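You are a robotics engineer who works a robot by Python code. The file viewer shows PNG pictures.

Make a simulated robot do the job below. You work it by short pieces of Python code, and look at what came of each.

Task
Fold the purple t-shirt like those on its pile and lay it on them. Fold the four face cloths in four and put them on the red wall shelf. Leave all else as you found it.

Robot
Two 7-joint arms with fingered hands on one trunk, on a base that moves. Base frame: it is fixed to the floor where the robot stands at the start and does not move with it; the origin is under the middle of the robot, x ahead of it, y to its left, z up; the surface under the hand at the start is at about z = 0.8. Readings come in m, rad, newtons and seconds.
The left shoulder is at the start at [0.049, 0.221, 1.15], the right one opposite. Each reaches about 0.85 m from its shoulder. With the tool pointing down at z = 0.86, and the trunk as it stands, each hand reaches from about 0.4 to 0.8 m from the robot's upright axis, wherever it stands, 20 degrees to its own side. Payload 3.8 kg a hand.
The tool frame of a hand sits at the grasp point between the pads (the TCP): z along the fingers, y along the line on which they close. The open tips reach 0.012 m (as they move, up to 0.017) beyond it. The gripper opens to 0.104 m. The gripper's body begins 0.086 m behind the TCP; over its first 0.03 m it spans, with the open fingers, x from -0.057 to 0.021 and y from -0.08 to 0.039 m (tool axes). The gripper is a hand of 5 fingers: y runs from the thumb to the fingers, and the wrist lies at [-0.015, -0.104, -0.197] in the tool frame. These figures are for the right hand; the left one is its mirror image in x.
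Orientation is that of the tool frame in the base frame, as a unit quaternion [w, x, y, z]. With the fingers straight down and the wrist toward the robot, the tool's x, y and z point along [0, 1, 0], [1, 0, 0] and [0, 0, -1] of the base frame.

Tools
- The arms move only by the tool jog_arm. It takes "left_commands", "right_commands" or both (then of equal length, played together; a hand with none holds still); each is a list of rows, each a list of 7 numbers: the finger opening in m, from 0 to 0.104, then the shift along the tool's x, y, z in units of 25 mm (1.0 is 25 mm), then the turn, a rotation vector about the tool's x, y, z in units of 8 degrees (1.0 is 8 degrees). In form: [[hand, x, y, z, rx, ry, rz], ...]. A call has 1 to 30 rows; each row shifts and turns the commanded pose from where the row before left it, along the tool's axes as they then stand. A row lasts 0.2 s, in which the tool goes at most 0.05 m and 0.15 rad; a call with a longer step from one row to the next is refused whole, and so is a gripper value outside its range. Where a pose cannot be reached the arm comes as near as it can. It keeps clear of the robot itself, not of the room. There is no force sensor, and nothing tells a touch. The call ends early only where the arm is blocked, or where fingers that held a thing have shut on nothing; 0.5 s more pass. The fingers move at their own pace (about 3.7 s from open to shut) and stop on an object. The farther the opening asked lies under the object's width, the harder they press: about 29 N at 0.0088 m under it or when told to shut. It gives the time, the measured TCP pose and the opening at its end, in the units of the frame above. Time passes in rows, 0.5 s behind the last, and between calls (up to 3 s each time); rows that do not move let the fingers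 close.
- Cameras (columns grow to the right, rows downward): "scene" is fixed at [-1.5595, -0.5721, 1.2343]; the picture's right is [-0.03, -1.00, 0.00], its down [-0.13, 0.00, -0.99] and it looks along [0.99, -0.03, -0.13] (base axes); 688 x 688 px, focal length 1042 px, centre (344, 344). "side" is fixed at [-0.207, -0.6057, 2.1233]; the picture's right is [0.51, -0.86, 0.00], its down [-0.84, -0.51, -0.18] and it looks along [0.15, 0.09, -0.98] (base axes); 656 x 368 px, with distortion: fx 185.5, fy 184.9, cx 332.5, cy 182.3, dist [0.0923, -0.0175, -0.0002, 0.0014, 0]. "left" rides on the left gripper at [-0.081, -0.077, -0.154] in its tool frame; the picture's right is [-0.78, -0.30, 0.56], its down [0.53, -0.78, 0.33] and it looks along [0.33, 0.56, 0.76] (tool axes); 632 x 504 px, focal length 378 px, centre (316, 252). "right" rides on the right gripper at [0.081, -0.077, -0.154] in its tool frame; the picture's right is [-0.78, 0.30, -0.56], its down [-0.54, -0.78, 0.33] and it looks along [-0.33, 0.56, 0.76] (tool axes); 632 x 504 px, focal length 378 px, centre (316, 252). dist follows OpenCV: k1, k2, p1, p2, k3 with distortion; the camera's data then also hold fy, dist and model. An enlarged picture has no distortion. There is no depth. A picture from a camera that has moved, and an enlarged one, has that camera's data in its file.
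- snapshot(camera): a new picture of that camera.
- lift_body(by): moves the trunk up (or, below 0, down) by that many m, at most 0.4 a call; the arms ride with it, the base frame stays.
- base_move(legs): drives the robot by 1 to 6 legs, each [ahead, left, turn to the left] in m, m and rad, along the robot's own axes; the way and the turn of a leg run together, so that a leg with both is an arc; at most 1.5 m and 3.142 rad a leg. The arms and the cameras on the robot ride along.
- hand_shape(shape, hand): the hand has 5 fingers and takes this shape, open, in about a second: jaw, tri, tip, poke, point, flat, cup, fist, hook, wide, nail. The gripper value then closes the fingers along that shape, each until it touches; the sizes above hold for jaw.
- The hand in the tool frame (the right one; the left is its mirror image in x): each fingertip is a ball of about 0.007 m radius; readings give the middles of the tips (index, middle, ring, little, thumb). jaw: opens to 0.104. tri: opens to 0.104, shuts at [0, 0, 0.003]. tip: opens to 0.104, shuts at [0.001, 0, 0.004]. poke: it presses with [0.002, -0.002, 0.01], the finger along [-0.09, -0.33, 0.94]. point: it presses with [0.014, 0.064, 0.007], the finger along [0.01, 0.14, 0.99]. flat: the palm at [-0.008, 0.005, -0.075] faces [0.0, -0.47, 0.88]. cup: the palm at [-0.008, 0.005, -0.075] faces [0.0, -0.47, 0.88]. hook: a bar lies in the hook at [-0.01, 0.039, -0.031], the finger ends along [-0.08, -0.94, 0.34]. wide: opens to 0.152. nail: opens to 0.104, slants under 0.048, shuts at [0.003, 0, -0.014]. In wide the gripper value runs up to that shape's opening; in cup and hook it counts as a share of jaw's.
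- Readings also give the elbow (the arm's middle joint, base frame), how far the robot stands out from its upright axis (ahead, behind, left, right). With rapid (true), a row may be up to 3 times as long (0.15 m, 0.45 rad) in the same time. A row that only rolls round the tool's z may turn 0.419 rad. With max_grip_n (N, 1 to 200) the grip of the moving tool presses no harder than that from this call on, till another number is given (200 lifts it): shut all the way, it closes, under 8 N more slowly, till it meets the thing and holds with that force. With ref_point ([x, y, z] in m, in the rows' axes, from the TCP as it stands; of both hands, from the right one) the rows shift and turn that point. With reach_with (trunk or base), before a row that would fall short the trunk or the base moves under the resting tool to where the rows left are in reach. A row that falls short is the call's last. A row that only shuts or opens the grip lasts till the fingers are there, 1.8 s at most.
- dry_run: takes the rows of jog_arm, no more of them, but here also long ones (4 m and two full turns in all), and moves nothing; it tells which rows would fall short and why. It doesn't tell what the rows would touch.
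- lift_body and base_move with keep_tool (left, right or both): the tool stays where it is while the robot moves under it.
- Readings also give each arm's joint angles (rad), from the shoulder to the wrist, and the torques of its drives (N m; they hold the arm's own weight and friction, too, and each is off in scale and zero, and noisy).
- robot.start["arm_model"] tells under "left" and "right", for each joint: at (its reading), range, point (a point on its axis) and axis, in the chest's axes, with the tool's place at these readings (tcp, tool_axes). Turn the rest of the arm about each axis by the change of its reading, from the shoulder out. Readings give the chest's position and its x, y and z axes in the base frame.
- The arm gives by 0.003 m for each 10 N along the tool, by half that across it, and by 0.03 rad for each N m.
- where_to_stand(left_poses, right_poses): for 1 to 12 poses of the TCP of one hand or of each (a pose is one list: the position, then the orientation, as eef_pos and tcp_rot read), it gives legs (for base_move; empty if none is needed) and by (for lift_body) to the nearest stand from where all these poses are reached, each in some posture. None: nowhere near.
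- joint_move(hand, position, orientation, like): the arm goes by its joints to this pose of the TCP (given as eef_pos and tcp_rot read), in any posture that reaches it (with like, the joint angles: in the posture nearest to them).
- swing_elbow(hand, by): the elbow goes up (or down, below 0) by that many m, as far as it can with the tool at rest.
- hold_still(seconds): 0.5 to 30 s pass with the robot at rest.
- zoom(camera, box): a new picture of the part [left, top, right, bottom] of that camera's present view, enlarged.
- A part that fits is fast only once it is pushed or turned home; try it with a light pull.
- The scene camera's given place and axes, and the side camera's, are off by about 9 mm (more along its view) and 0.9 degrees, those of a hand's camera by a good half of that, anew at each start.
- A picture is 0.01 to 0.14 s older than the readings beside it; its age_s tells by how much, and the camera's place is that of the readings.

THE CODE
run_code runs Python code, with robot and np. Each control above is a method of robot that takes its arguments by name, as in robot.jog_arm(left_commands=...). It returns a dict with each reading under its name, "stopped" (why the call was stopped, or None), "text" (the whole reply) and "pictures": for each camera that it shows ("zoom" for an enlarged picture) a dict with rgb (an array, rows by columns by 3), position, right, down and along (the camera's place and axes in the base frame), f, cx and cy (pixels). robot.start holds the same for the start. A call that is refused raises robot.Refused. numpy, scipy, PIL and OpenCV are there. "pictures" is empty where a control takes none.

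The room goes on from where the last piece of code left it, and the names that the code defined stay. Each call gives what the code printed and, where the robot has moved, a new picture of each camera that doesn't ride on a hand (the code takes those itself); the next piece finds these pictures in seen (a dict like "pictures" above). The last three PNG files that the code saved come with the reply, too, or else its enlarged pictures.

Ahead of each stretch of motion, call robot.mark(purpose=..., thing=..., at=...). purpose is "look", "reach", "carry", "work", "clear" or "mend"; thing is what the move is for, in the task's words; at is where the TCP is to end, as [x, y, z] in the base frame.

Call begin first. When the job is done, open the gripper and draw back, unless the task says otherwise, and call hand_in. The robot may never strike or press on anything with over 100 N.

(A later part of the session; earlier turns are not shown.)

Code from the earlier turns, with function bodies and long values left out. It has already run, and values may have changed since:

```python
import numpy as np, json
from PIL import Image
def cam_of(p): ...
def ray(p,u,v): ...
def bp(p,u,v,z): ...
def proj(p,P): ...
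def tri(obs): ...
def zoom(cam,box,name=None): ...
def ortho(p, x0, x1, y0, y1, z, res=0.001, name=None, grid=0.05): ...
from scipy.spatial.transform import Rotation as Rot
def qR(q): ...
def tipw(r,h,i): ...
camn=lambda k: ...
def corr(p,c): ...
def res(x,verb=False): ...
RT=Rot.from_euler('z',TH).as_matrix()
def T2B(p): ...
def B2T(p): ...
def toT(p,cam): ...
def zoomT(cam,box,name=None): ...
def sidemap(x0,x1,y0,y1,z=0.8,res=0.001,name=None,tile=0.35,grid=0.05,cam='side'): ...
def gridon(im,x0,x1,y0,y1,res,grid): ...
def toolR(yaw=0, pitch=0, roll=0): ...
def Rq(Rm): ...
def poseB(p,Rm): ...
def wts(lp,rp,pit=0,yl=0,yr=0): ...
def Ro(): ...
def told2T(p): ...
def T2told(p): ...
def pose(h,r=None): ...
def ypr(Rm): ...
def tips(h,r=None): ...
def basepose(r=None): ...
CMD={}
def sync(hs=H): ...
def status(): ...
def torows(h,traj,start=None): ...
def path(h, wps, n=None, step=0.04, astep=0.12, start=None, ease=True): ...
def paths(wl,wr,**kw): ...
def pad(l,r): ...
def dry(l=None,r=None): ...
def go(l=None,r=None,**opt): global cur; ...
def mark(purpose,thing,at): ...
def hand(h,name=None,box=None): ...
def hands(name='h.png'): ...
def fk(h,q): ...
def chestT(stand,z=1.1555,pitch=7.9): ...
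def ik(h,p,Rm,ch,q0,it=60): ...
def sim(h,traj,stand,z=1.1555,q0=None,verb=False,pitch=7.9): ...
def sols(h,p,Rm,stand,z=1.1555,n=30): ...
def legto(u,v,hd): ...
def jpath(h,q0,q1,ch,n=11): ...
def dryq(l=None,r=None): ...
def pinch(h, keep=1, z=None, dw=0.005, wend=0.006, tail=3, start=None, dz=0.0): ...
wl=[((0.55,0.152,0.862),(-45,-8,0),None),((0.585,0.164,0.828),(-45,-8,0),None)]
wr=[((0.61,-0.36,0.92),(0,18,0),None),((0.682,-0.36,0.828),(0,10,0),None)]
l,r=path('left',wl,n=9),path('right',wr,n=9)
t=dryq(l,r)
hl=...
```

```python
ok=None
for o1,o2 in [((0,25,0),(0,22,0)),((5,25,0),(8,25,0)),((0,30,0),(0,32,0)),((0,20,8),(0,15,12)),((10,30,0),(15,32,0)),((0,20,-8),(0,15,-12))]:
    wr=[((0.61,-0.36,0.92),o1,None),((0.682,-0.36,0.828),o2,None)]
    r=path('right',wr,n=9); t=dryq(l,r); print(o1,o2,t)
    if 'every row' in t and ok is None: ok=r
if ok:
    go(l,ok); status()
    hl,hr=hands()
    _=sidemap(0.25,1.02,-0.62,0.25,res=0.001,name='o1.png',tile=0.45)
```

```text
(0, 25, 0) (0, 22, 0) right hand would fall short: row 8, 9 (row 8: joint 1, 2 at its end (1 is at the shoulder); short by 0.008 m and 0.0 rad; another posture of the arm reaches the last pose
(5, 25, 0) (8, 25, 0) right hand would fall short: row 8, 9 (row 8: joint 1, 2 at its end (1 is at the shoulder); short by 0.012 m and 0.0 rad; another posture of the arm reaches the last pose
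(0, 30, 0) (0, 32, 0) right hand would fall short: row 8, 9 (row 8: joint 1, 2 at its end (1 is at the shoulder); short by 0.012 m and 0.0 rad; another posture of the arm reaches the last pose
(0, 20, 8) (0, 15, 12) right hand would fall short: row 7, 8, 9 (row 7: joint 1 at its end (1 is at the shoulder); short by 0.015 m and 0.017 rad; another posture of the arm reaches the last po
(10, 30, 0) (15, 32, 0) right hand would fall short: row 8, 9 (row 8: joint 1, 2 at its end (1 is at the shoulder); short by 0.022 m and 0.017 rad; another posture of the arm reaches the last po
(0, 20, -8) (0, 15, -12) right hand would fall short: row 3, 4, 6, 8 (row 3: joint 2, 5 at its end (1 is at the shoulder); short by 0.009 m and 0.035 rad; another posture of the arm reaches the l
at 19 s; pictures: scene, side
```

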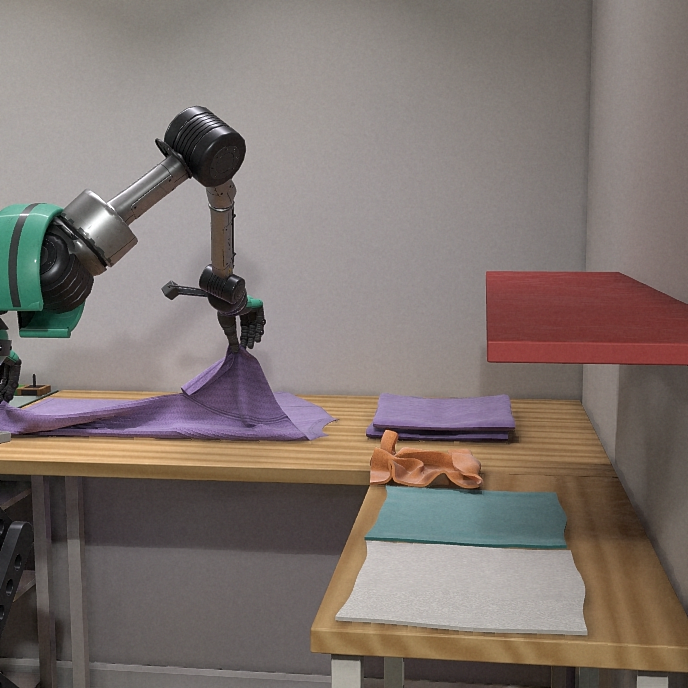

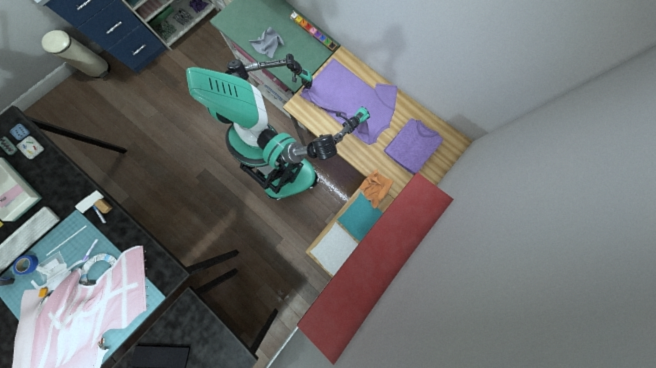

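```python
cur=robot.base_move(legs=[[0.10,0,0]],keep_tool='both'); sync(); status()
l=path('left',wl,n=9)
ok=None
for o1,o2 in [((0,18,0),(0,10,0)),((0,25,0),(0,22,0)),((5,25,0),(8,25,0)),((0,10,0),(0,0,0))]:
    wr=[((0.61,-0.36,0.92),o1,None),((0.682,-0.36,0.828),o2,None)]
    r=path('right',wr,n=9); t=dryq(l,r); print(o1,o2,t)
    if 'every row' in t: ok=r; break
if ok:
    go(l,ok); status()
    hl,hr=hands()
    _=sidemap(0.25,1.02,-0.62,0.25,res=0.001,name='o1.png',tile=0.45)
```

```text
t 21.8 stopped None base [0.041 0.003 0.26 ] chest [0.049 0.003 1.156]  travel [-0.229, 0.227]
left [0.5057 0.1297 0.8676] [-45.1  -8.2   0. ] w 0.0 err [0. 0. 0.] elbow [0.25 0.45 1.06] q [ 1.16  0.96 -1.16  2.01  1.17 -1.15  0.2 ] tq [11.82, 2.12, 7.84, 1.61, 0.0, 0.49, -0.1]
right [ 0.5353 -0.3603  0.9738] [ 0.2 25.6  0.1] w 0.0 err [0. 0. 0.] elbow [ 0.14 -0.42  1.35] q [ 0.01  2.4  -0.43  2.28  2.74  0.48 -0.47] tq [7.47, 8.85, 5.18, -4.16, -0.17, 0.92, -0.03]
(0, 18, 0) (0, 10, 0) every row is in reach
t 24.1 stopped None base [0.041 0.003 0.26 ] chest [0.048 0.003 1.156]  travel [-0.229, 0.227]
left [0.5848 0.1636 0.829 ] [-45.   -8.    0.1] w 0.0 err [-0.2 -0.4  1. ] elbow [0.28 0.42 1.05] q [ 1.15  0.84 -1.16  1.64  1.24 -1.07 -0.08] tq [13.39, 3.2, 7.91, 2.08, -0.15, 0.61, -0.02]
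right [ 0.6816 -0.3602  0.8288] [-0.  10.1  0.1] w 0.0 err [-0.4 -0.2  0.8] elbow [ 0.32 -0.37  1.24] q [-0.93  2.56  0.14  1.45  2.86  0.15 -0.31] tq [16.02, 2.79, 3.7, -5.27, -0.1, 0.95, -0.09]
at 24 s; pictures: scene, side, h.png, o1.png
```

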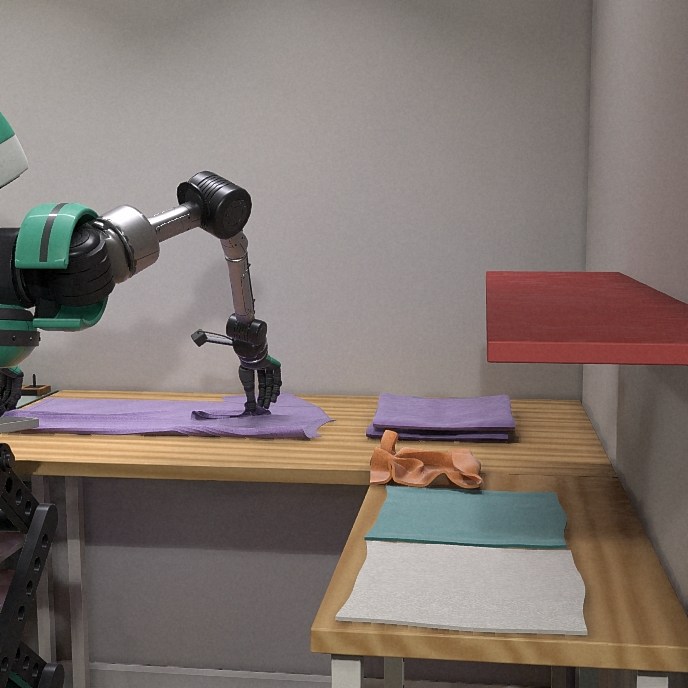

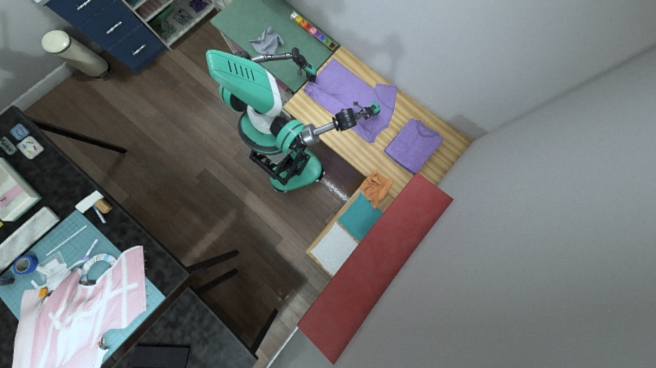

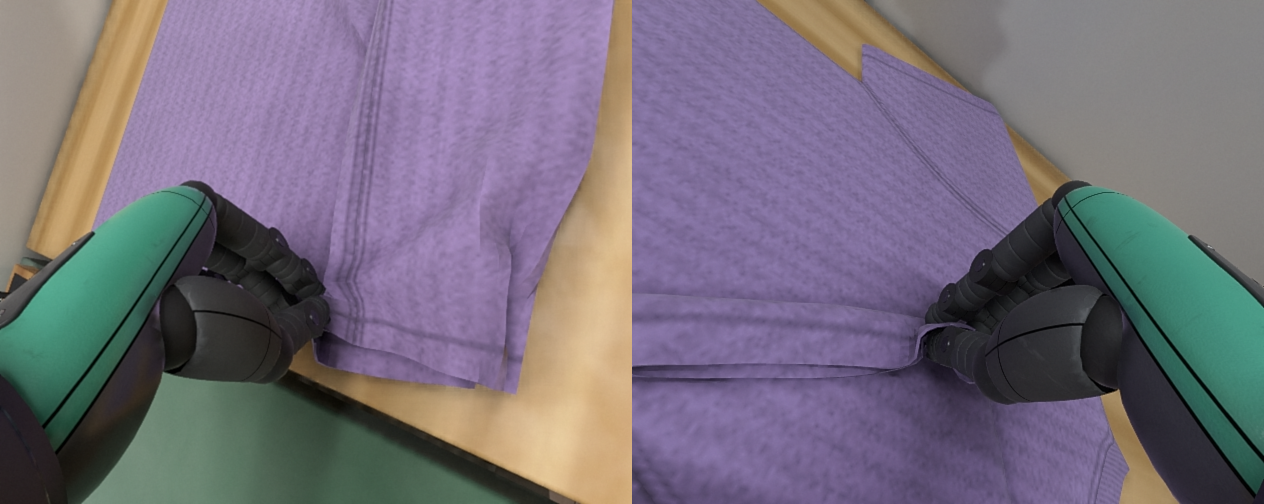

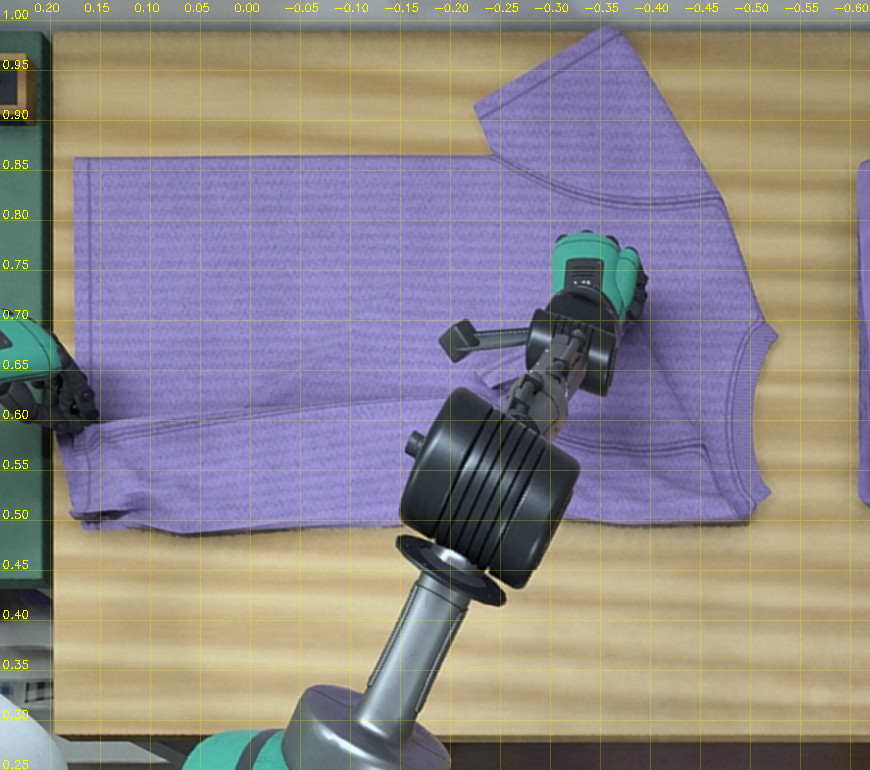

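```python
mark('clear','purple t-shirt',(0.69,-0.36,0.93))
def release(h,up,w=0.046,hold=3,n=6,o=None,keep=0):
    p,Rm,_=CMD[h]; y=Rm[:,1].copy(); y[2]=0; y/=np.linalg.norm(y)
    a=[(p+[0,0,0.001*(i+1)]+keep*y*0.0028*(i+1),Rm,w) for i in range(hold)]
    return a+path(h,[(a[-1][0]+[0,0,0.02],None,w),(up,o,w)],start=list(a[-1]),n=n)
l=release('left',(0.60,0.16,0.92),o=(-45,0,0),keep=1); r=release('right',(0.69,-0.36,0.93),keep=1)
print(dryq(l,r))
go(l,r); status()
hl,hr=hands()
a=zoomT('side',[225,95,335,205],'z1.png')
a=zoomT('scene',[0,330,360,688],'z2.png')
```

```text
right hand would fall short: row 6 (row 6: joint 2, 5 at its end (1 is at the shoulder); short by 0.011 m and 0.017 rad; another posture of the arm reaches the last pose;
t 26.1 stopped None base [0.041 0.003 0.26 ] chest [0.048 0.002 1.156]  travel [-0.229, 0.227]
left [0.5907 0.1583 0.8762] [-45.1  -5.2  -0.1] w 0.0453 err [ -9.3  -1.7 -43.8] elbow [0.28 0.43 1.06] q [ 1.19  0.86 -1.1   1.68  1.29 -1.12 -0.06] tq [14.22, 1.78, 8.21, 1.74, 0.08, 0.63, -0.05]
right [ 0.6888 -0.3625  0.8698] [ 0.5 10.5  0.7] w 0.0456 err [ -1.2  -2.5 -60.2] elbow [ 0.31 -0.38  1.27] q [-0.83  2.56  0.12  1.46  2.84  0.08 -0.29] tq [15.92, 3.74, 4.42, -5.67, -0.02, 0.91, -0.06]
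at 26 s; pictures: scene, side, h.png, z1.png, z2.png
```

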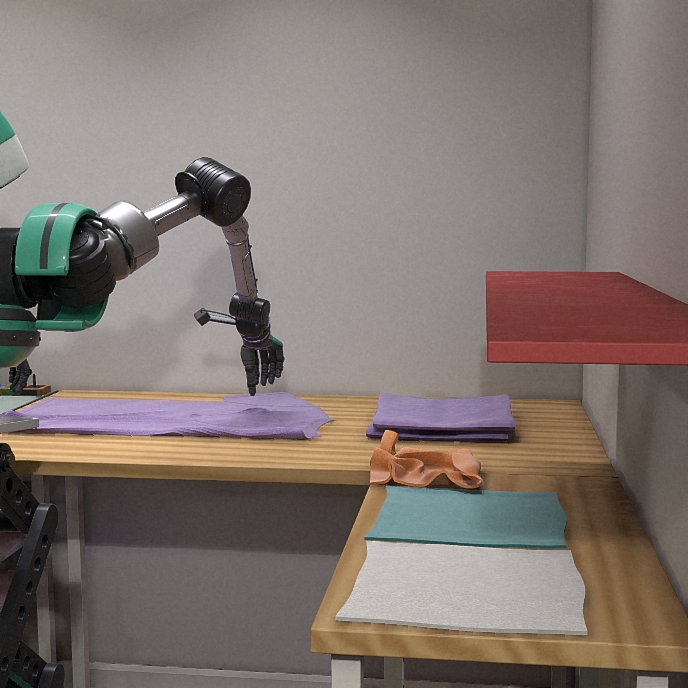

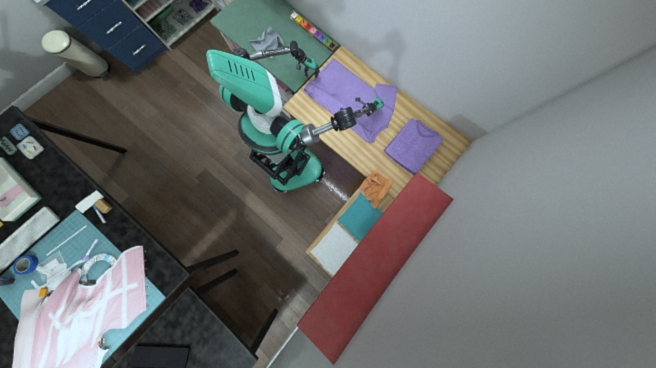

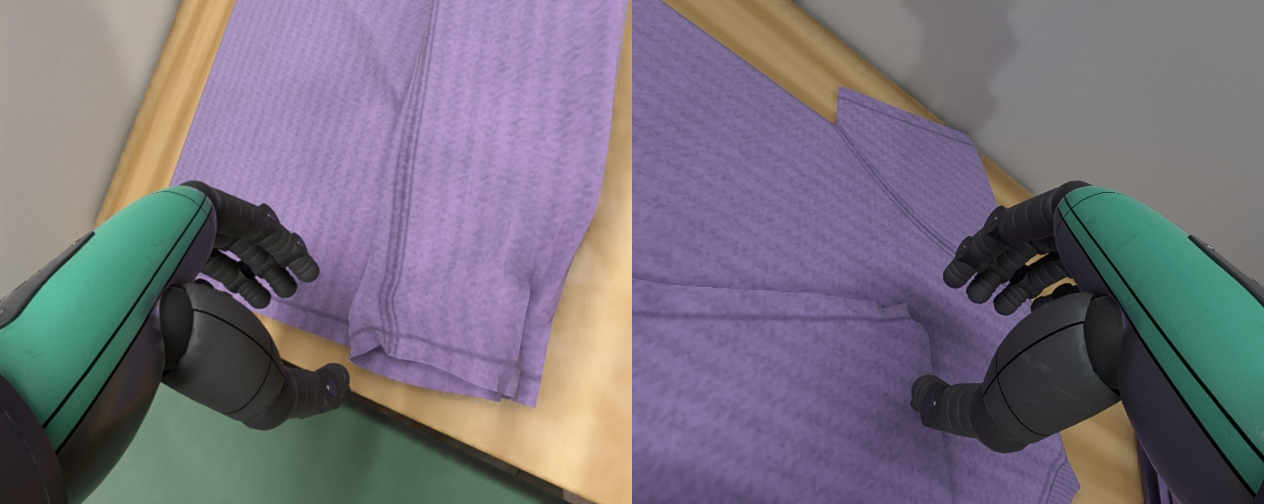

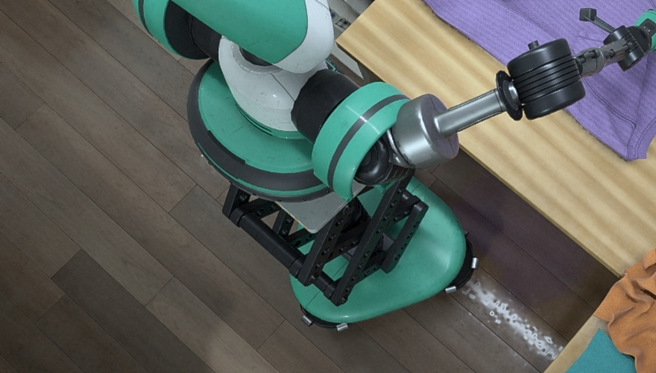

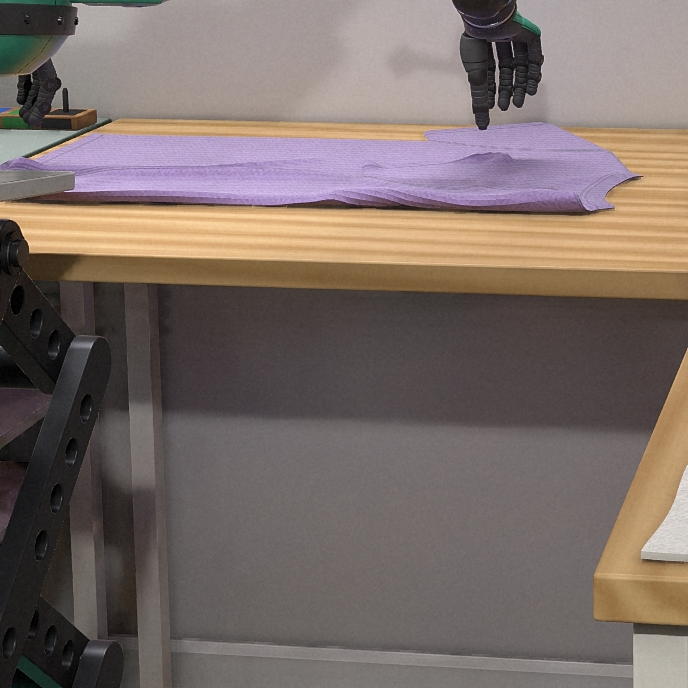

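```python
print(cur['text'][:400]); sync()
s1=zoomT('side',[265,130,325,190],'z1.png'); s2=zoomT('scene',[0,400,290,688],'z2.png')
```

```text
time: 26.1
left_eef_pos: [0.6092, 0.0533, 0.8762]
left_tcp_rot: [-0.043, 0.953, 0.3, -0.014]
left_width: 0.0453
left_shape: jaw
left_fingertips: [[-0.0059, 0.0298, 0.0037], [0.0111, 0.0298, 0.0034], [0.027, 0.0309, -0.0007], [0.043, 0.0316, -0.0126], [0.0002, -0.0306, 0.003]]
left_joint angles: [1.194, 0.857, -1.1, 1.681, 1.286, -1.117, -0.061]
left_joint torques: [14.22, 1.78, 8.21, 1.74, 0.08, 0
at 26 s; pictures: z1.png, z2.png
```

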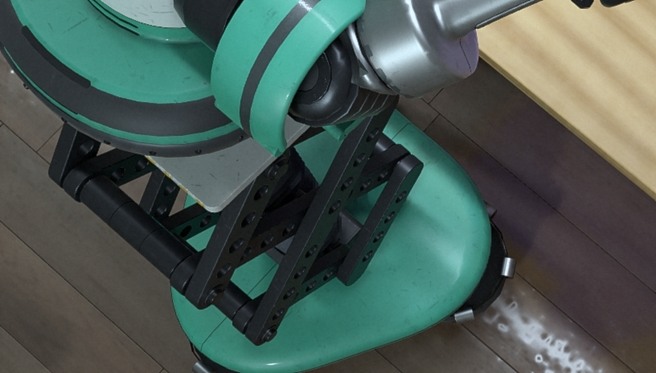

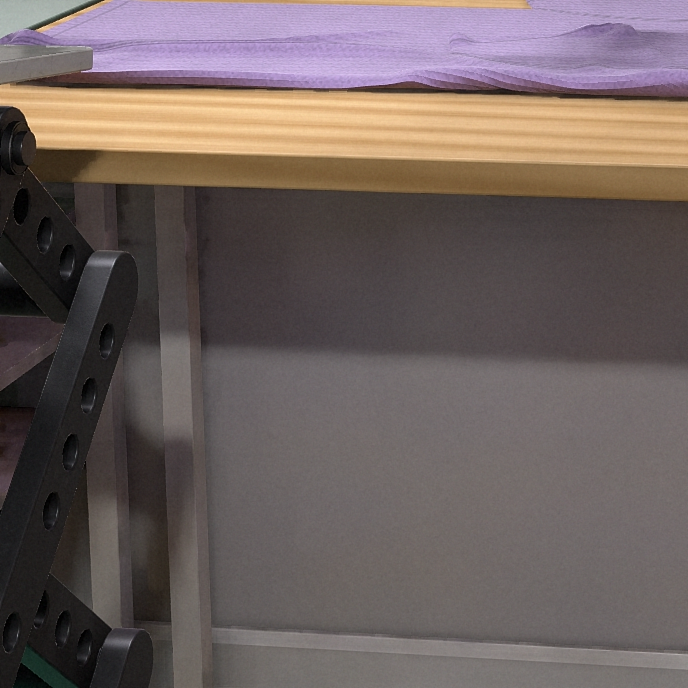

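```python
print(cur['text'][-700:])
print('low front',tri([(s2,130,632),(s1,410,160)]))
print('plate',tri([(s2,93,48),(s1,212,212)]))
print('up front',tri([(s2,115,255),(s1,388,95)]))
print('rear top',tri([(s2,25,140),(s1,205,303)]))
for du in (0.1,0.15,0.2,0.25):
    d=ray(s2,115,255);o=s2['position'];print((o+d*(du-o[0])/d[0]).round(3))
def poseB(p,Rm): return [float(a) for a in list(T2told(p))+Rq(RT@Ro().T@Rm)]
def wts(lp=None,rp=None):
    kw={}
    if lp: kw['left_poses']=[poseB(p,toolR(*o)) for p,o in lp]
    if rp: kw['right_poses']=[poseB(p,toolR(*o)) for p,o in rp]
    r=robot.where_to_stand(**kw); b=basepose()
    if r['legs'] is None: return None
    for lg in r['legs']:
        a=np.radians(b[2]); b=b+[np.cos(a)*lg[0]-np.sin(a)*lg[1],np.sin(a)*lg[0]+np.cos(a)*lg[1],np.degrees(lg[2])]
    return b.round(3),r['by']
for u in (0.8,0.85,0.9,0.94,0.97):
    print(u,wts(None,[((u,-0.33,0.815),(0,0,0))]), wts([((u,0.15,0.815),(0,0,0))]))
```

```text
s: [-0.829, 2.56, 0.115, 1.463, 2.845, 0.075, -0.293]
right_joint torques: [15.92, 3.74, 4.42, -5.67, -0.02, 0.91, -0.06]
right_elbow: [0.2359, -0.423, 1.267]
right hand out of reach, approached as far as the arm can: row 6 (row 6: joint 2, 5 at its end (1 is at the shoulder); short by 0.011 m and 0.017 rad)
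left joints allow a turn about the tool's z of: [1.745, -3.316]
right joints allow a turn about the tool's z of: [0.0, -0.698]
trunk travel left (down, up): [-0.229, 0.227]
robot x, y, heading: [0.0411, -0.0037, -0.17]
stands out: [0.71, 0.37, 0.5, 0.44]
chest position: [0.0478, -0.0059, 1.1562]
chest axes: [[0.9756, -0.1718, -0.1366], [0.1735, 0.9848, 0.0002], [0.1345, -0.0239, 0.9906]]
low front (array([ 0.18155969, -0.11072027,  0.4669029 ]), [array([-1.6, -0.4]), array([0.7, 0.3])])
plate (array([-0.0688144 , -0.18156867,  0.95776435]), [array([-56.9, -18.1]), array([31.4, 13.6])])
up front (array([ 0.1785494 , -0.11717728,  0.74672193]), [array([4.1, 0.7]), array([-2.2, -1. ])])
rear top (array([-0.15309596, -0.20224419,  0.91470766]), [array([-17.2,  -4.8]), array([8.7, 3.3])])
[ 0.1   -0.149  0.771]
[ 0.15  -0.127  0.756]
[ 0.2   -0.104  0.741]
[ 0.25  -0.082  0.726]
0.8 (array([ 0.117, -0.146,  0.26 ]), -0.1) (array([ 0.117, -0.146,  0.26 ]), -0.1)
0.85 (array([ 0.192, -0.221,  0.26 ]), -0.1) (array([ 0.192, -0.221,  0.26 ]), -0.1)
0.9 (array([ 0.192, -0.221, 15.271]), -0.1) (array([  0.192,  -0.146, -14.752]), -0.1)
0.94 (array([ 0.192, -0.146, 30.283]), -0.1) (array([  0.192,  -0.146, -29.763]), -0.1)
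0.97 (array([ 0.192, -0.146, 30.283]), -0.1) (array([  0.192,  -0.146, -29.763]), -0.1)
at 26 s; pictures: scene, side
```

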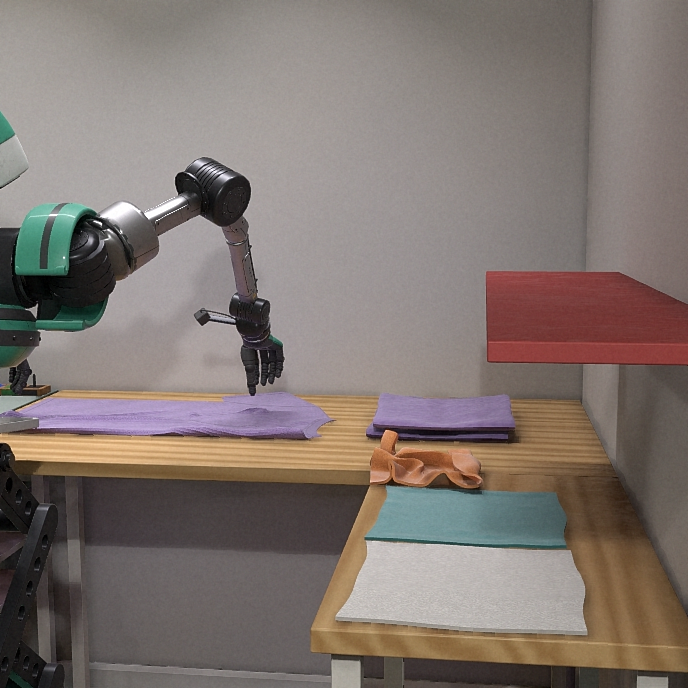

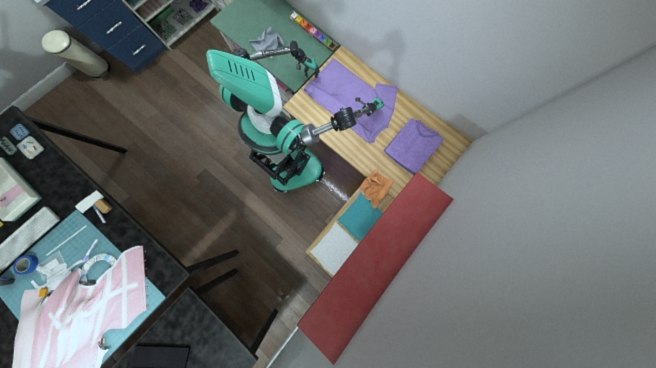

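```python
_=sidemap(-0.4,0.5,-0.45,0.45,z=0.07,res=0.0015,name='o1.png',tile=1.0,grid=0.1)
print('leg',[(u,( lambda d:(s2['position']+d*(u-s2['position'][0])/d[0]).round(3))(ray(s2,px,300))) for px in (160,188,200) for u in (0.30,0.33)])
a=zoomT('side',[270,85,330,150],'z1.png')
print(hl['position'])
```

```text
leg [(0.3, array([ 0.3  , -0.094,  0.676])), (0.33, array([ 0.33 , -0.081,  0.667])), (0.3, array([ 0.3  , -0.116,  0.677])), (0.33, array([ 0.33 , -0.104,  0.668])), (0.3, array([ 0.3  , -0.126,  0.678])), (0.33, array([ 0.33 , -0.114,  0.668]))]
[0.4902952  0.14606974 1.0372521 ]
at 26 s; pictures: o1.png, z1.png
```

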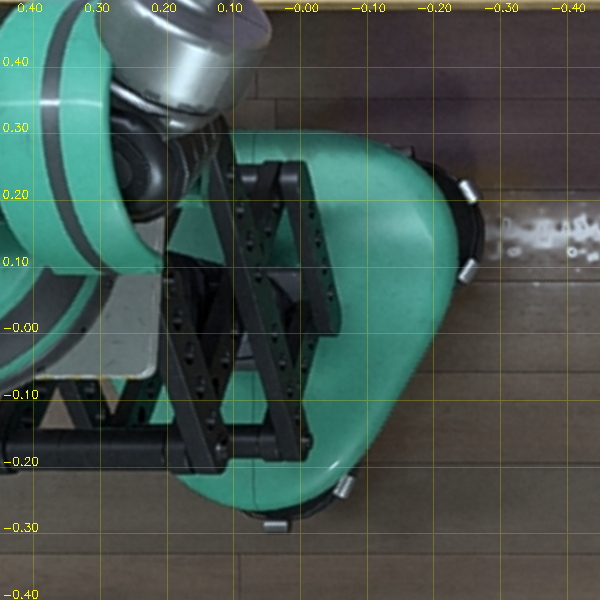

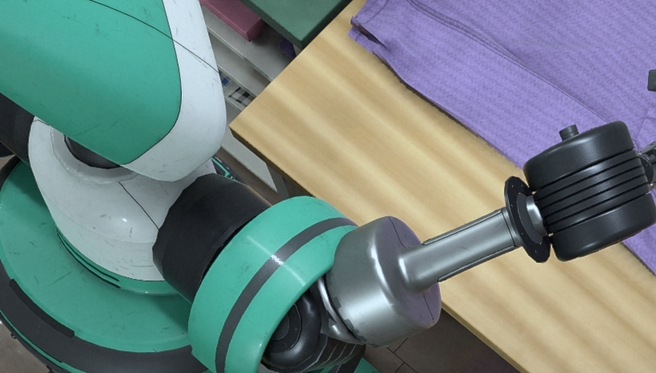

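```python
def go(l=None,r=None,**opt):
    global cur
    l,r=pad(l,r); n=len(l or r); k=int(np.ceil(n/30))
    for ii in np.array_split(np.arange(n),k):
        kw=dict(opt)
        if l: kw['left_commands']=torows('left',[l[i] for i in ii])
        if r: kw['right_commands']=torows('right',[r[i] for i in ii])
        cur=robot.jog_arm(**kw)
        if l: CMD['left']=list(l[ii[-1]])
        if r: CMD['right']=list(r[ii[-1]])
        odd=[x for x in cur['text'].split('\n') if not x.startswith(('time','left_','right_','left joints allow','right joints allow','trunk travel','robot x','stands out','chest '))]
        if odd: print('NOTE',odd)
        if cur['stopped'] or any('out of reach' in x for x in odd):
            print('STOPPED',cur['stopped']); status(); sync(); return False
    return True
QL=[1.2,0.7,-1.1,1.3,1.0,-1.0,0.2]; QR=[1.2,0.7,-1.1,1.3,1.0,-1.0,0.2]
lg_=[np.array([0.835,0.15,0.815]),toolR(10,0,0),0.046]; rg_=[np.array([0.925,-0.34,0.815]),toolR(0,0,0),0.046]
lf=path('left',[((0.757,0.16,0.90),(0,10,0),None),((0.665,0.165,0.83),(0,20,0),None)],start=lg_,n=10)
rf=path('right',[((0.757,-0.345,0.97),(0,15,0),None),((0.58,-0.345,0.835),(0,20,0),None)],start=rg_,n=14)
for st,z in [((0.15,-0.17,6),1.105),((0.16,-0.17,8),1.105),((0.16,-0.16,10),1.105)]:
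    a=sim('left',[lg_]+lf,st,z,q0=QL); b=sim('right',[rg_]+rf,st,z,q0=QR)
    print(st,[float(round(x[k],3)) for x in(a,b) for k in('e','dmin','dmax')]); print(a['Q'][[0,5,-1]].round(2)); print(b['Q'][[0,7,-1]].round(2))
ch=chestT(basepose()); q0=np.array(cur['right_joint angles'])
for tgt,o in [((0.74,-0.25,0.96),(-5,10,0)),((0.72,-0.33,0.98),(0,10,0))]:
    q1,e,pt=ik('right',np.array(tgt),toolR(*o),ch,[0.3,1.3,-0.3,1.3,1.0,-1.0,0.2],it=15); print(q1.round(2),e); jpath('right',q0,q1,ch,9)
```

```text
(0.15, -0.17, 6) [0.0, 0.367, 0.568, 0.066, 0.259, 0.606]
[[ 1.29  0.55 -1.05  1.04  0.81 -1.05  0.53]
 [ 1.18  0.97 -0.95  1.67  0.89 -1.04  0.55]
 [ 0.79  1.33 -0.95  2.08  0.44 -0.7   1.05]]
[[ 1.39  0.36 -1.06  0.66  0.84 -0.97  0.4 ]
 [ 1.27  1.03 -0.96  1.99  0.72 -1.33  0.96]
 [ 0.79  1.44 -1.18  2.48  0.04 -1.25  1.56]]
(0.16, -0.17, 8) [0.0, 0.365, 0.566, 0.101, 0.259, 0.588]
[[ 1.29  0.52 -1.06  1.06  0.8  -1.06  0.53]
 [ 1.18  0.94 -0.96  1.68  0.89 -1.05  0.55]
 [ 0.8   1.3  -0.95  2.09  0.45 -0.71  1.02]]
[[ 1.33  0.5  -1.04  0.86  0.82 -1.02  0.49]
 [ 1.23  1.11 -0.92  2.06  0.73 -1.34  0.99]
 [ 0.74  1.55 -1.19  2.48  0.   -1.25  1.64]]
(0.16, -0.16, 10) [0.0, 0.368, 0.572, 0.122, 0.259, 0.58]
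[[ 1.31  0.45 -1.07  1.01  0.79 -1.06  0.53]
 [ 1.21  0.86 -0.98  1.66  0.86 -1.07  0.55]
 [ 0.82  1.21 -0.96  2.07  0.44 -0.76  0.97]]
[[ 1.3   0.59 -1.03  0.93  0.83 -1.03  0.5 ]
 [ 1.2   1.21 -0.9   2.09  0.76 -1.3   1.  ]
 [ 0.75  1.68 -1.21  2.48 -0.02 -1.19  1.72]]
[ 1.09  0.58 -0.62  1.4   0.53 -1.25  0.51] 2.5198242975231936e-06
[ 0.693 -0.358  0.869] [ 0.754 -0.358  0.871] [ 0.636 -0.359  0.849] [ 1. 11.  1.] [ 0.31 -0.37  1.27]
[ 0.664 -0.467  0.931] [ 0.725 -0.472  0.934] [ 0.608 -0.464  0.909] [-4. 12.  0.] [ 0.25 -0.43  1.28]
[ 0.614 -0.544  0.946] [ 0.674 -0.553  0.947] [ 0.558 -0.535  0.925] [-8. 11.  2.] [ 0.18 -0.47  1.26]
[ 0.572 -0.579  0.921] [ 0.631 -0.591  0.919] [ 0.515 -0.565  0.903] [-12.   8.   5.] [ 0.14 -0.5   1.21]
[ 0.557 -0.569  0.876] [ 0.616 -0.582  0.87 ] [ 0.5   -0.553  0.862] [-14.   4.   8.] [ 0.12 -0.51  1.14]
[ 0.577 -0.52   0.839] [ 0.636 -0.532  0.83 ] [ 0.519 -0.505  0.828] [-13.   1.  10.] [ 0.14 -0.5   1.08]
[ 0.626 -0.444  0.832] [ 0.685 -0.452  0.822] [ 0.567 -0.431  0.822] [-10.   0.  10.] [ 0.18 -0.47  1.03]
[ 0.688 -0.351  0.871] [ 0.748 -0.357  0.864] [ 0.629 -0.342  0.858] [-7.  3.  6.] [ 0.25 -0.42  1.01]
[ 0.74 -0.25  0.96] [ 0.801 -0.255  0.961] [ 0.683 -0.245  0.94 ] [-5. 10.  0.] [ 0.31 -0.36  1.02]
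[ 1.03  0.73 -0.46  1.43  0.73 -1.23  0.25] 1.7369377910669146e-06
[ 0.693 -0.358  0.869] [ 0.754 -0.358  0.871] [ 0.636 -0.359  0.849] [ 1. 11.  1.] [ 0.31 -0.37  1.27]
[ 0.671 -0.454  0.935] [ 0.732 -0.456  0.938] [ 0.615 -0.452  0.913] [-2. 12.  0.] [ 0.25 -0.43  1.28]
[ 0.63  -0.526  0.963] [ 0.69  -0.531  0.966] [ 0.573 -0.52   0.94 ] [-5. 12.  1.] [ 0.19 -0.47  1.27]
[ 0.591 -0.565  0.955] [ 0.652 -0.573  0.956] [ 0.535 -0.556  0.934] [-7. 11.  3.] [ 0.14 -0.5   1.22]
[ 0.574 -0.569  0.927] [ 0.634 -0.578  0.926] [ 0.517 -0.559  0.908] [-8.  9.  6.] [ 0.12 -0.51  1.17]
[ 0.584 -0.54   0.898] [ 0.644 -0.548  0.895] [ 0.526 -0.531  0.882] [-7.  7.  7.] [ 0.13 -0.5   1.11]
[ 0.621 -0.486  0.889] [ 0.681 -0.49   0.885] [ 0.562 -0.479  0.873] [-5.  6.  7.] [ 0.17 -0.48  1.06]
[ 0.671 -0.413  0.914] [ 0.732 -0.415  0.911] [ 0.613 -0.41   0.897] [-2.  7.  5.] [ 0.22 -0.45  1.03]
[ 0.72 -0.33  0.98] [ 0.781 -0.33   0.981] [ 0.663 -0.33   0.96 ] [ 0. 10.  0.] [ 0.28 -0.4   1.03]
at 26 s; pictures: none, as the robot has not moved
```

```python
def jm(h,p,o,like):
    global cur
    pb=poseB(p,toolR(*o) if np.shape(o)!=(3,3) else o)
    cur=robot.joint_move(hand=h,position=pb[:3],orientation=pb[3:],like=[float(a) for a in like]); sync([h])
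def drive(u,v,hd,**kw):
    global cur
    cur=robot.base_move(legs=[legto(u,v,hd)],**kw); sync()
    odd=[x for x in cur['text'].split('\n') if not x.startswith(('time','left_','right_','left joints allow','right joints allow','trunk travel','robot x','stands out','chest '))]
    if odd: print('NOTE',odd)
def lift(by,**kw):
    global cur
    cur=robot.lift_body(by=by,**kw); sync()
    odd=[x for x in cur['text'].split('\n') if not x.startswith(('time','left_','right_','left joints allow','right joints allow','trunk travel','robot x','stands out','chest '))]
    if odd: print('NOTE',odd)
mark('reach','purple t-shirt',(0.925,-0.34,0.815))
jm('right',(0.72,-0.33,0.98),(0,10,0),[1.03,0.73,-0.46,1.43,0.73,-1.23,0.25]); status()
lift(-0.05,keep_tool='left'); status(); print(cur['chest axes'])
```

```text
t 29.9 stopped None base [0.041 0.003 0.26 ] chest [0.048 0.003 1.156]  travel [-0.229, 0.227]
left [0.5911 0.1588 0.8765] [-45.1  -5.2  -0.1] w 0.0453 err [0.4 0.5 0.3] elbow [0.28 0.43 1.06] q [ 1.21  0.86 -1.12  1.68  1.3  -1.1  -0.06] tq [13.55, 1.44, 8.01, 1.89, 0.08, 0.75, -0.09]
right [ 0.7197 -0.3299  0.98  ] [0.1 9.7 0.1] w 0.0456 err [0. 0. 0.] elbow [ 0.28 -0.4   1.03] q [ 1.04  0.71 -0.47  1.4   0.73 -1.23  0.24] tq [16.2, 3.91, 6.62, 4.04, -0.07, 0.99, -0.11]
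t 31.4 stopped None base [0.041 0.003 0.26 ] chest [0.066 0.003 1.104]  travel [-0.179, 0.277]
left [0.5907 0.1587 0.8779] [-45.   -5.1  -0.1] w 0.0453 err [0. 0. 0.] elbow [0.29 0.44 1.02] q [ 1.33  0.91 -1.05  1.79  1.34 -1.22  0.  ] tq [13.06, 1.45, 8.13, 1.43, -0.09, 0.81, -0.08]
right [ 0.7198 -0.3302  0.9313] [0.2 9.9 0.2] w 0.0456 err [0. 0. 0.] elbow [ 0.3  -0.39  0.95] q [ 1.    0.64 -0.28  1.5   0.63 -1.33  0.18] tq [14.83, 4.78, 5.26, 4.55, -0.11, 1.01, -0.07]
[[0.9649, -0.1699, -0.2001], [0.1734, 0.9848, 0.0], [0.1971, -0.0347, 0.9798]]
at 31 s; pictures: scene, side
```

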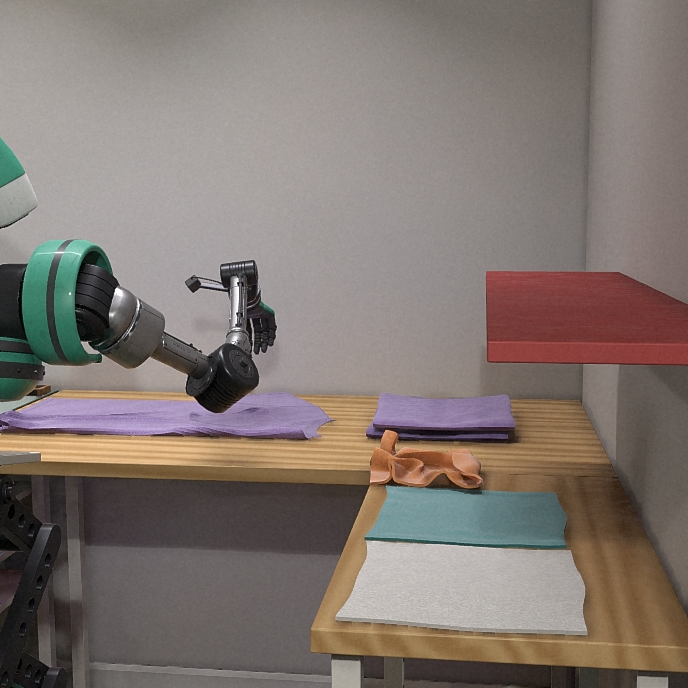

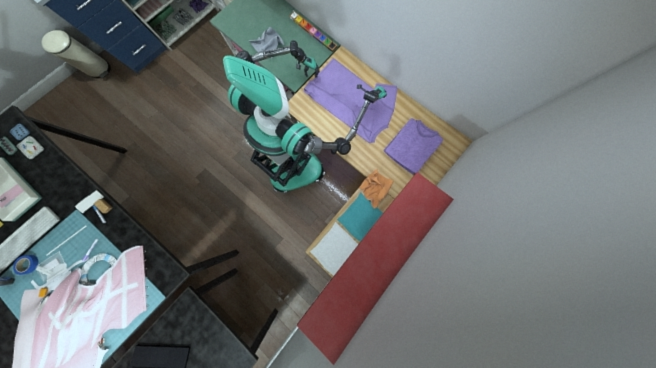

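```python
def chestT(stand,z=None,pitch=None):
    if z is None: z=cur['chest position'][2]
    pitch=7.9+(1.1555-z)*70.5; pitch=max(pitch,0)
    Rz=Rot.from_euler('z',stand[2],degrees=True).as_matrix()
    return np.array([stand[0],stand[1],z])+Rz@np.array([0.008+0.285*(np.sin(np.radians(pitch))-0.1374),0,0]), Rz@Rot.from_euler('y',pitch,degrees=True).as_matrix()
def sim(h,traj,stand=None,z=None,q0=None,verb=False):
    ch=chestT(basepose() if stand is None else stand,z); q=np.array(q0 if q0 is not None else cur[h+'_joint angles']); es=[];ds=[];Q=[];PT=[]
    for p,Rm,w in traj:
        q,e,pt=ik(h,p,Rm,ch,q); es.append(e); ds.append(np.linalg.norm(pt[5]-pt[1])); Q.append(q);PT.append(pt)
        if verb: print(p.round(2),q.round(2),'e%.3f d%.2f'%(e,ds[-1]),pt[3].round(2))
    return dict(e=max(es),dmin=min(ds),dmax=max(ds),Q=np.array(Q),PT=np.array(PT))
drive(0.14,-0.17,5); status()
wl=[((0.78,0.115,0.875),(-10,0,0),0.046),((0.835,0.152,0.838),(10,1,0),0.046)]
wr=[((0.90,-0.37,0.88),(2,4,0),0.046),((0.922,-0.342,0.84),(0,1,0),0.046)]
l,r=paths(wl,wr); t=dryq(l,r); print(t)
if 'every' in t:
    go(l,r); status(); hl,hr=hands()
    _=sidemap(0.25,1.02,-0.62,0.25,res=0.001,name='o1.png',tile=0.45)
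```

```text
t 33.7 stopped None base [ 0.132 -0.173  4.5  ] chest [ 0.163 -0.168  1.104]  travel [-0.179, 0.277]
left [0.6731 0.0297 0.8765] [-40.4  -5.2  -0.2] w 0.0453 err [0. 0. 0.] elbow [0.35 0.28 1.02] q [ 1.33  0.91 -1.06  1.78  1.34 -1.22  0.  ] tq [13.48, 2.03, 8.3, 1.26, 0.01, 0.78, -0.05]
right [ 0.8414 -0.4467  0.9299] [ 4.9 10.   0. ] w 0.0456 err [0. 0. 0.] elbow [ 0.42 -0.54  0.95] q [ 1.    0.64 -0.28  1.5   0.63 -1.33  0.18] tq [15.44, 4.9, 5.56, 4.78, -0.18, 0.93, -0.05]
every row is in reach
t 36.4 stopped None base [ 0.132 -0.173  4.5  ] chest [ 0.164 -0.169  1.103]  travel [-0.179, 0.277]
left [0.8355 0.1518 0.8387] [ 9.8  0.9 -0.2] w 0.0453 err [ 0.5 -0.2  0.7] elbow [0.41 0.23 1.02] q [ 1.4   0.65 -1.1   1.14  0.86 -1.08  0.58] tq [16.8, 1.87, 6.87, 2.43, -0.43, 0.71, -0.01]
right [ 0.9216 -0.3425  0.8397] [ 0.1  1.1 -0.1] w 0.0456 err [-0.4 -0.5 -0.3] elbow [ 0.49 -0.42  0.99] q [ 1.32  0.24 -0.5   0.78  0.4  -1.13  0.26] tq [19.08, 1.43, 3.49, 6.38, -0.16, 0.77, -0.03]
at 36 s; pictures: scene, side, h.png, o1.png
```

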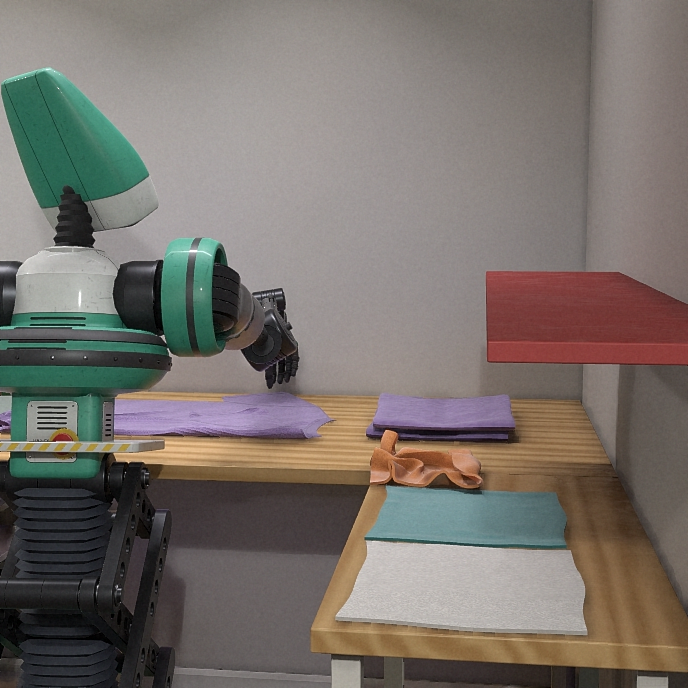

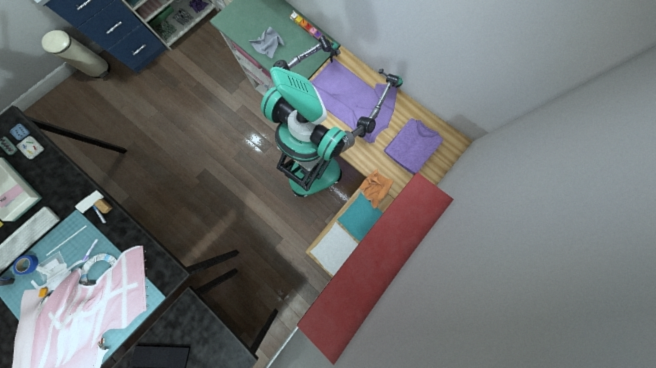

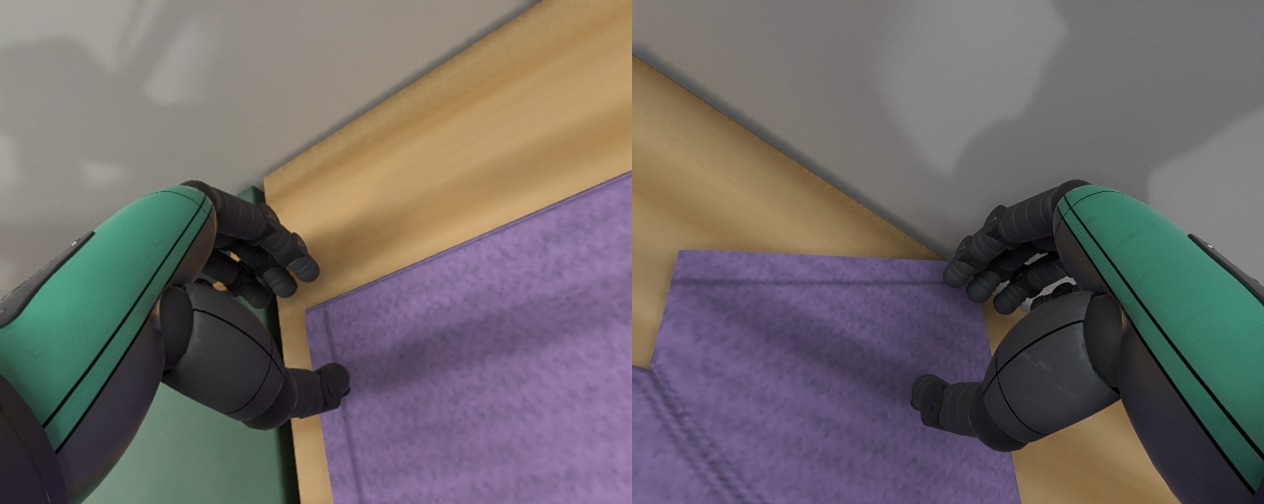

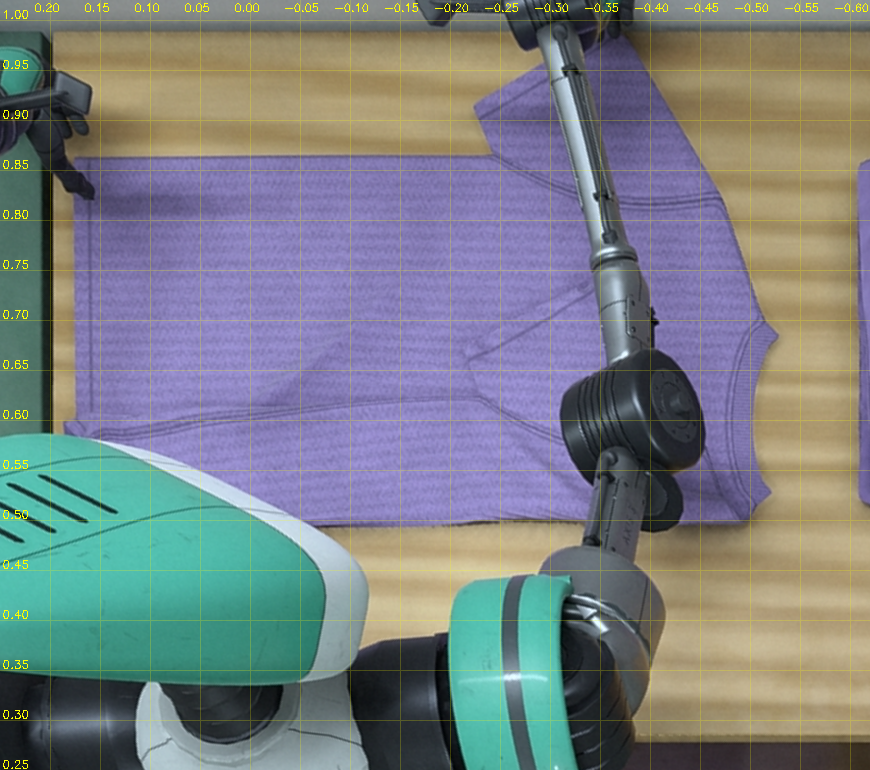

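```python
for z in (0.80,0.805):
    print('L corner',bp(hl,306,309,z).round(4),'edge',bp(hl,632,171,z).round(4),'tab corner',bp(hl,264,178,z-0.004).round(4),'hem',bp(hl,334,503,z).round(4))
    print('R cuff low',bp(hr,679-632,251,z).round(4),'cuff',bp(hr,942-632,261,z).round(4),'upper',bp(hr,986-632,330,z).round(4),bp(hr,1020-632,500,z).round(4),'tab',bp(hr,0,56,z-0.004).round(4),bp(hr,940-632,257,z-0.004).round(4))
print(tips('left').round(3),tips('right').round(3))
```

```text
L corner [0.863  0.1828 0.8   ] edge [0.8647 0.0027 0.8   ] tab corner [0.9937 0.2081 0.796 ] hem [0.7577 0.1833 0.8   ]
R cuff low [ 0.9075 -0.2238  0.8   ] cuff [ 0.9863 -0.3483  0.8   ] upper [ 0.9588 -0.3975  0.8   ] [ 0.8716 -0.4517  0.8   ] tab [ 0.986  -0.1462  0.796 ] [ 0.9911 -0.3475  0.796 ]
L corner [0.8606 0.1796 0.805 ] edge [0.8623 0.0041 0.805 ] tab corner [0.988  0.2043 0.801 ] hem [0.758  0.1801 0.805 ]
R cuff low [ 0.9059 -0.2247  0.805 ] cuff [ 0.9826 -0.3461  0.805 ] upper [ 0.9559 -0.394   0.805 ] [ 0.8708 -0.4469  0.805 ] tab [ 0.9825 -0.1491  0.801 ] [ 0.9874 -0.3454  0.801 ]
[[0.866 0.151 0.835]
 [0.863 0.168 0.836]
 [0.861 0.184 0.84 ]
 [0.859 0.2   0.852]
 [0.805 0.147 0.835]] [[ 0.952 -0.337  0.836]
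 [ 0.952 -0.353  0.837]
 [ 0.953 -0.37   0.841]
 [ 0.953 -0.385  0.853]
 [ 0.891 -0.343  0.836]]
at 36 s; pictures: none, as the robot has not moved
```

```python
wl=[((0.826,0.156,0.822),(10,1,0),None),((0.826,0.156,0.8135),None,None)]
wr=[((0.928,-0.346,0.822),(0,1,0),None),((0.928,-0.346,0.8125),None,None)]
go(path('left',wl,n=5),path('right',wr,n=5)); status()
```

```text
t 37.9 stopped None base [ 0.132 -0.173  4.5  ] chest [ 0.163 -0.169  1.103]  travel [-0.179, 0.277]
left [0.8261 0.1555 0.8164] [ 9.8  1.  -0.2] w 0.0456 err [ 0.1 -0.5  2.9] elbow [0.4  0.23 1.01] q [ 1.35  0.67 -1.1   1.18  0.84 -1.04  0.6 ] tq [13.84, 1.63, 5.2, 1.34, -0.11, 0.14, -0.07]
right [ 0.9278 -0.347   0.8129] [ 0.1  1.1 -0.1] w 0.0456 err [-0.2 -1.   0.4] elbow [ 0.49 -0.41  1.  ] q [ 1.33  0.22 -0.5   0.65  0.4  -1.04  0.23] tq [19.23, 0.64, 2.79, 6.32, -0.12, 0.75, -0.03]
at 38 s; pictures: scene, side
```

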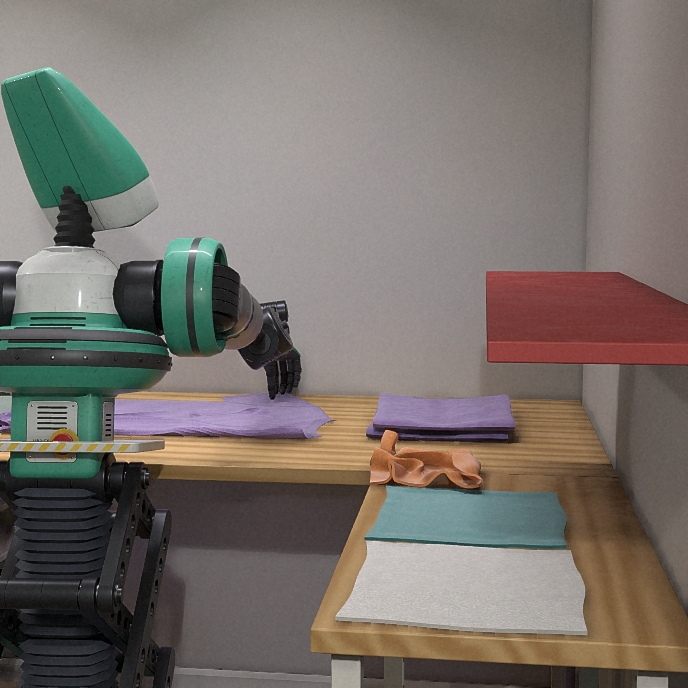

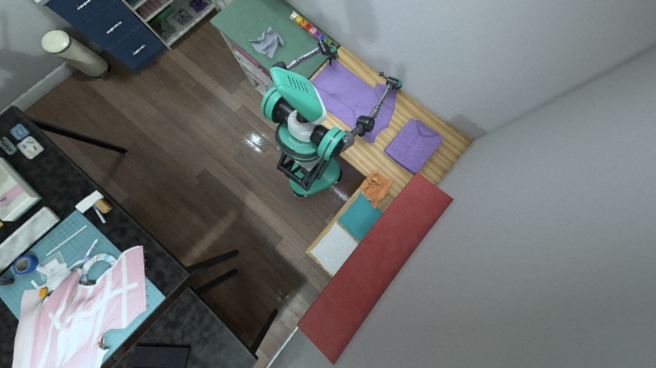

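```python
def zerr(h): return (pose(h)[0]-CMD[h][0])[2]
def touch(hs,want=0.0026,zmin=0.80,step=0.004):
    for _ in range(5):
        tr={}
        for h in hs:
            e=zerr(h)
            if e<0.0016 and CMD[h][0][2]>zmin:
                d=step if e<0.001 else want-e+0.0005
                tr[h]=[(CMD[h][0]-[0,0,d],CMD[h][1],CMD[h][2])]
        if not tr: break
        go(tr.get('left'),tr.get('right'))
    print('touch',[(h,pose(h)[0][2].round(4),round(zerr(h)*1000,1)) for h in hs])
touch(['right'])
l=pinch('left',-1,z=pose('left')[0][2]-0.0024); r=pinch('right',-1,z=pose('right')[0][2]-0.0024)
go(l,r); status(); hl,hr=hands()
a=hand('left',None,[230,220,430,420]); b=hand('right',None,[200,220,400,420]); Image.fromarray(np.hstack([a['rgb'],b['rgb']])).save('z1.png')
```

```text
touch [('right', np.float64(0.8115), np.float64(3.0))]
t 41.0 stopped None base [ 0.132 -0.173  4.5  ] chest [ 0.163 -0.169  1.103]  travel [-0.179, 0.277]
left [0.8065 0.1516 0.8164] [ 9.8  1.2 -0.2] w 0.0059 err [ 0.2 -1.   2.4] elbow [0.38 0.25 1.  ] q [ 1.31  0.74 -1.09  1.31  0.82 -1.07  0.66] tq [13.08, 3.04, 5.52, 1.5, -0.27, 0.11, -0.13]
right [ 0.9075 -0.3469  0.8087] [0.2 1.1 0. ] w 0.0019 err [-0.5 -0.9 -0.4] elbow [ 0.48 -0.43  0.97] q [ 1.21  0.28 -0.5   0.87  0.39 -1.12  0.28] tq [18.96, 0.63, 3.49, 5.62, -0.12, 0.68, -0.09]
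at 41 s; pictures: scene, side, h.png, z1.png
```

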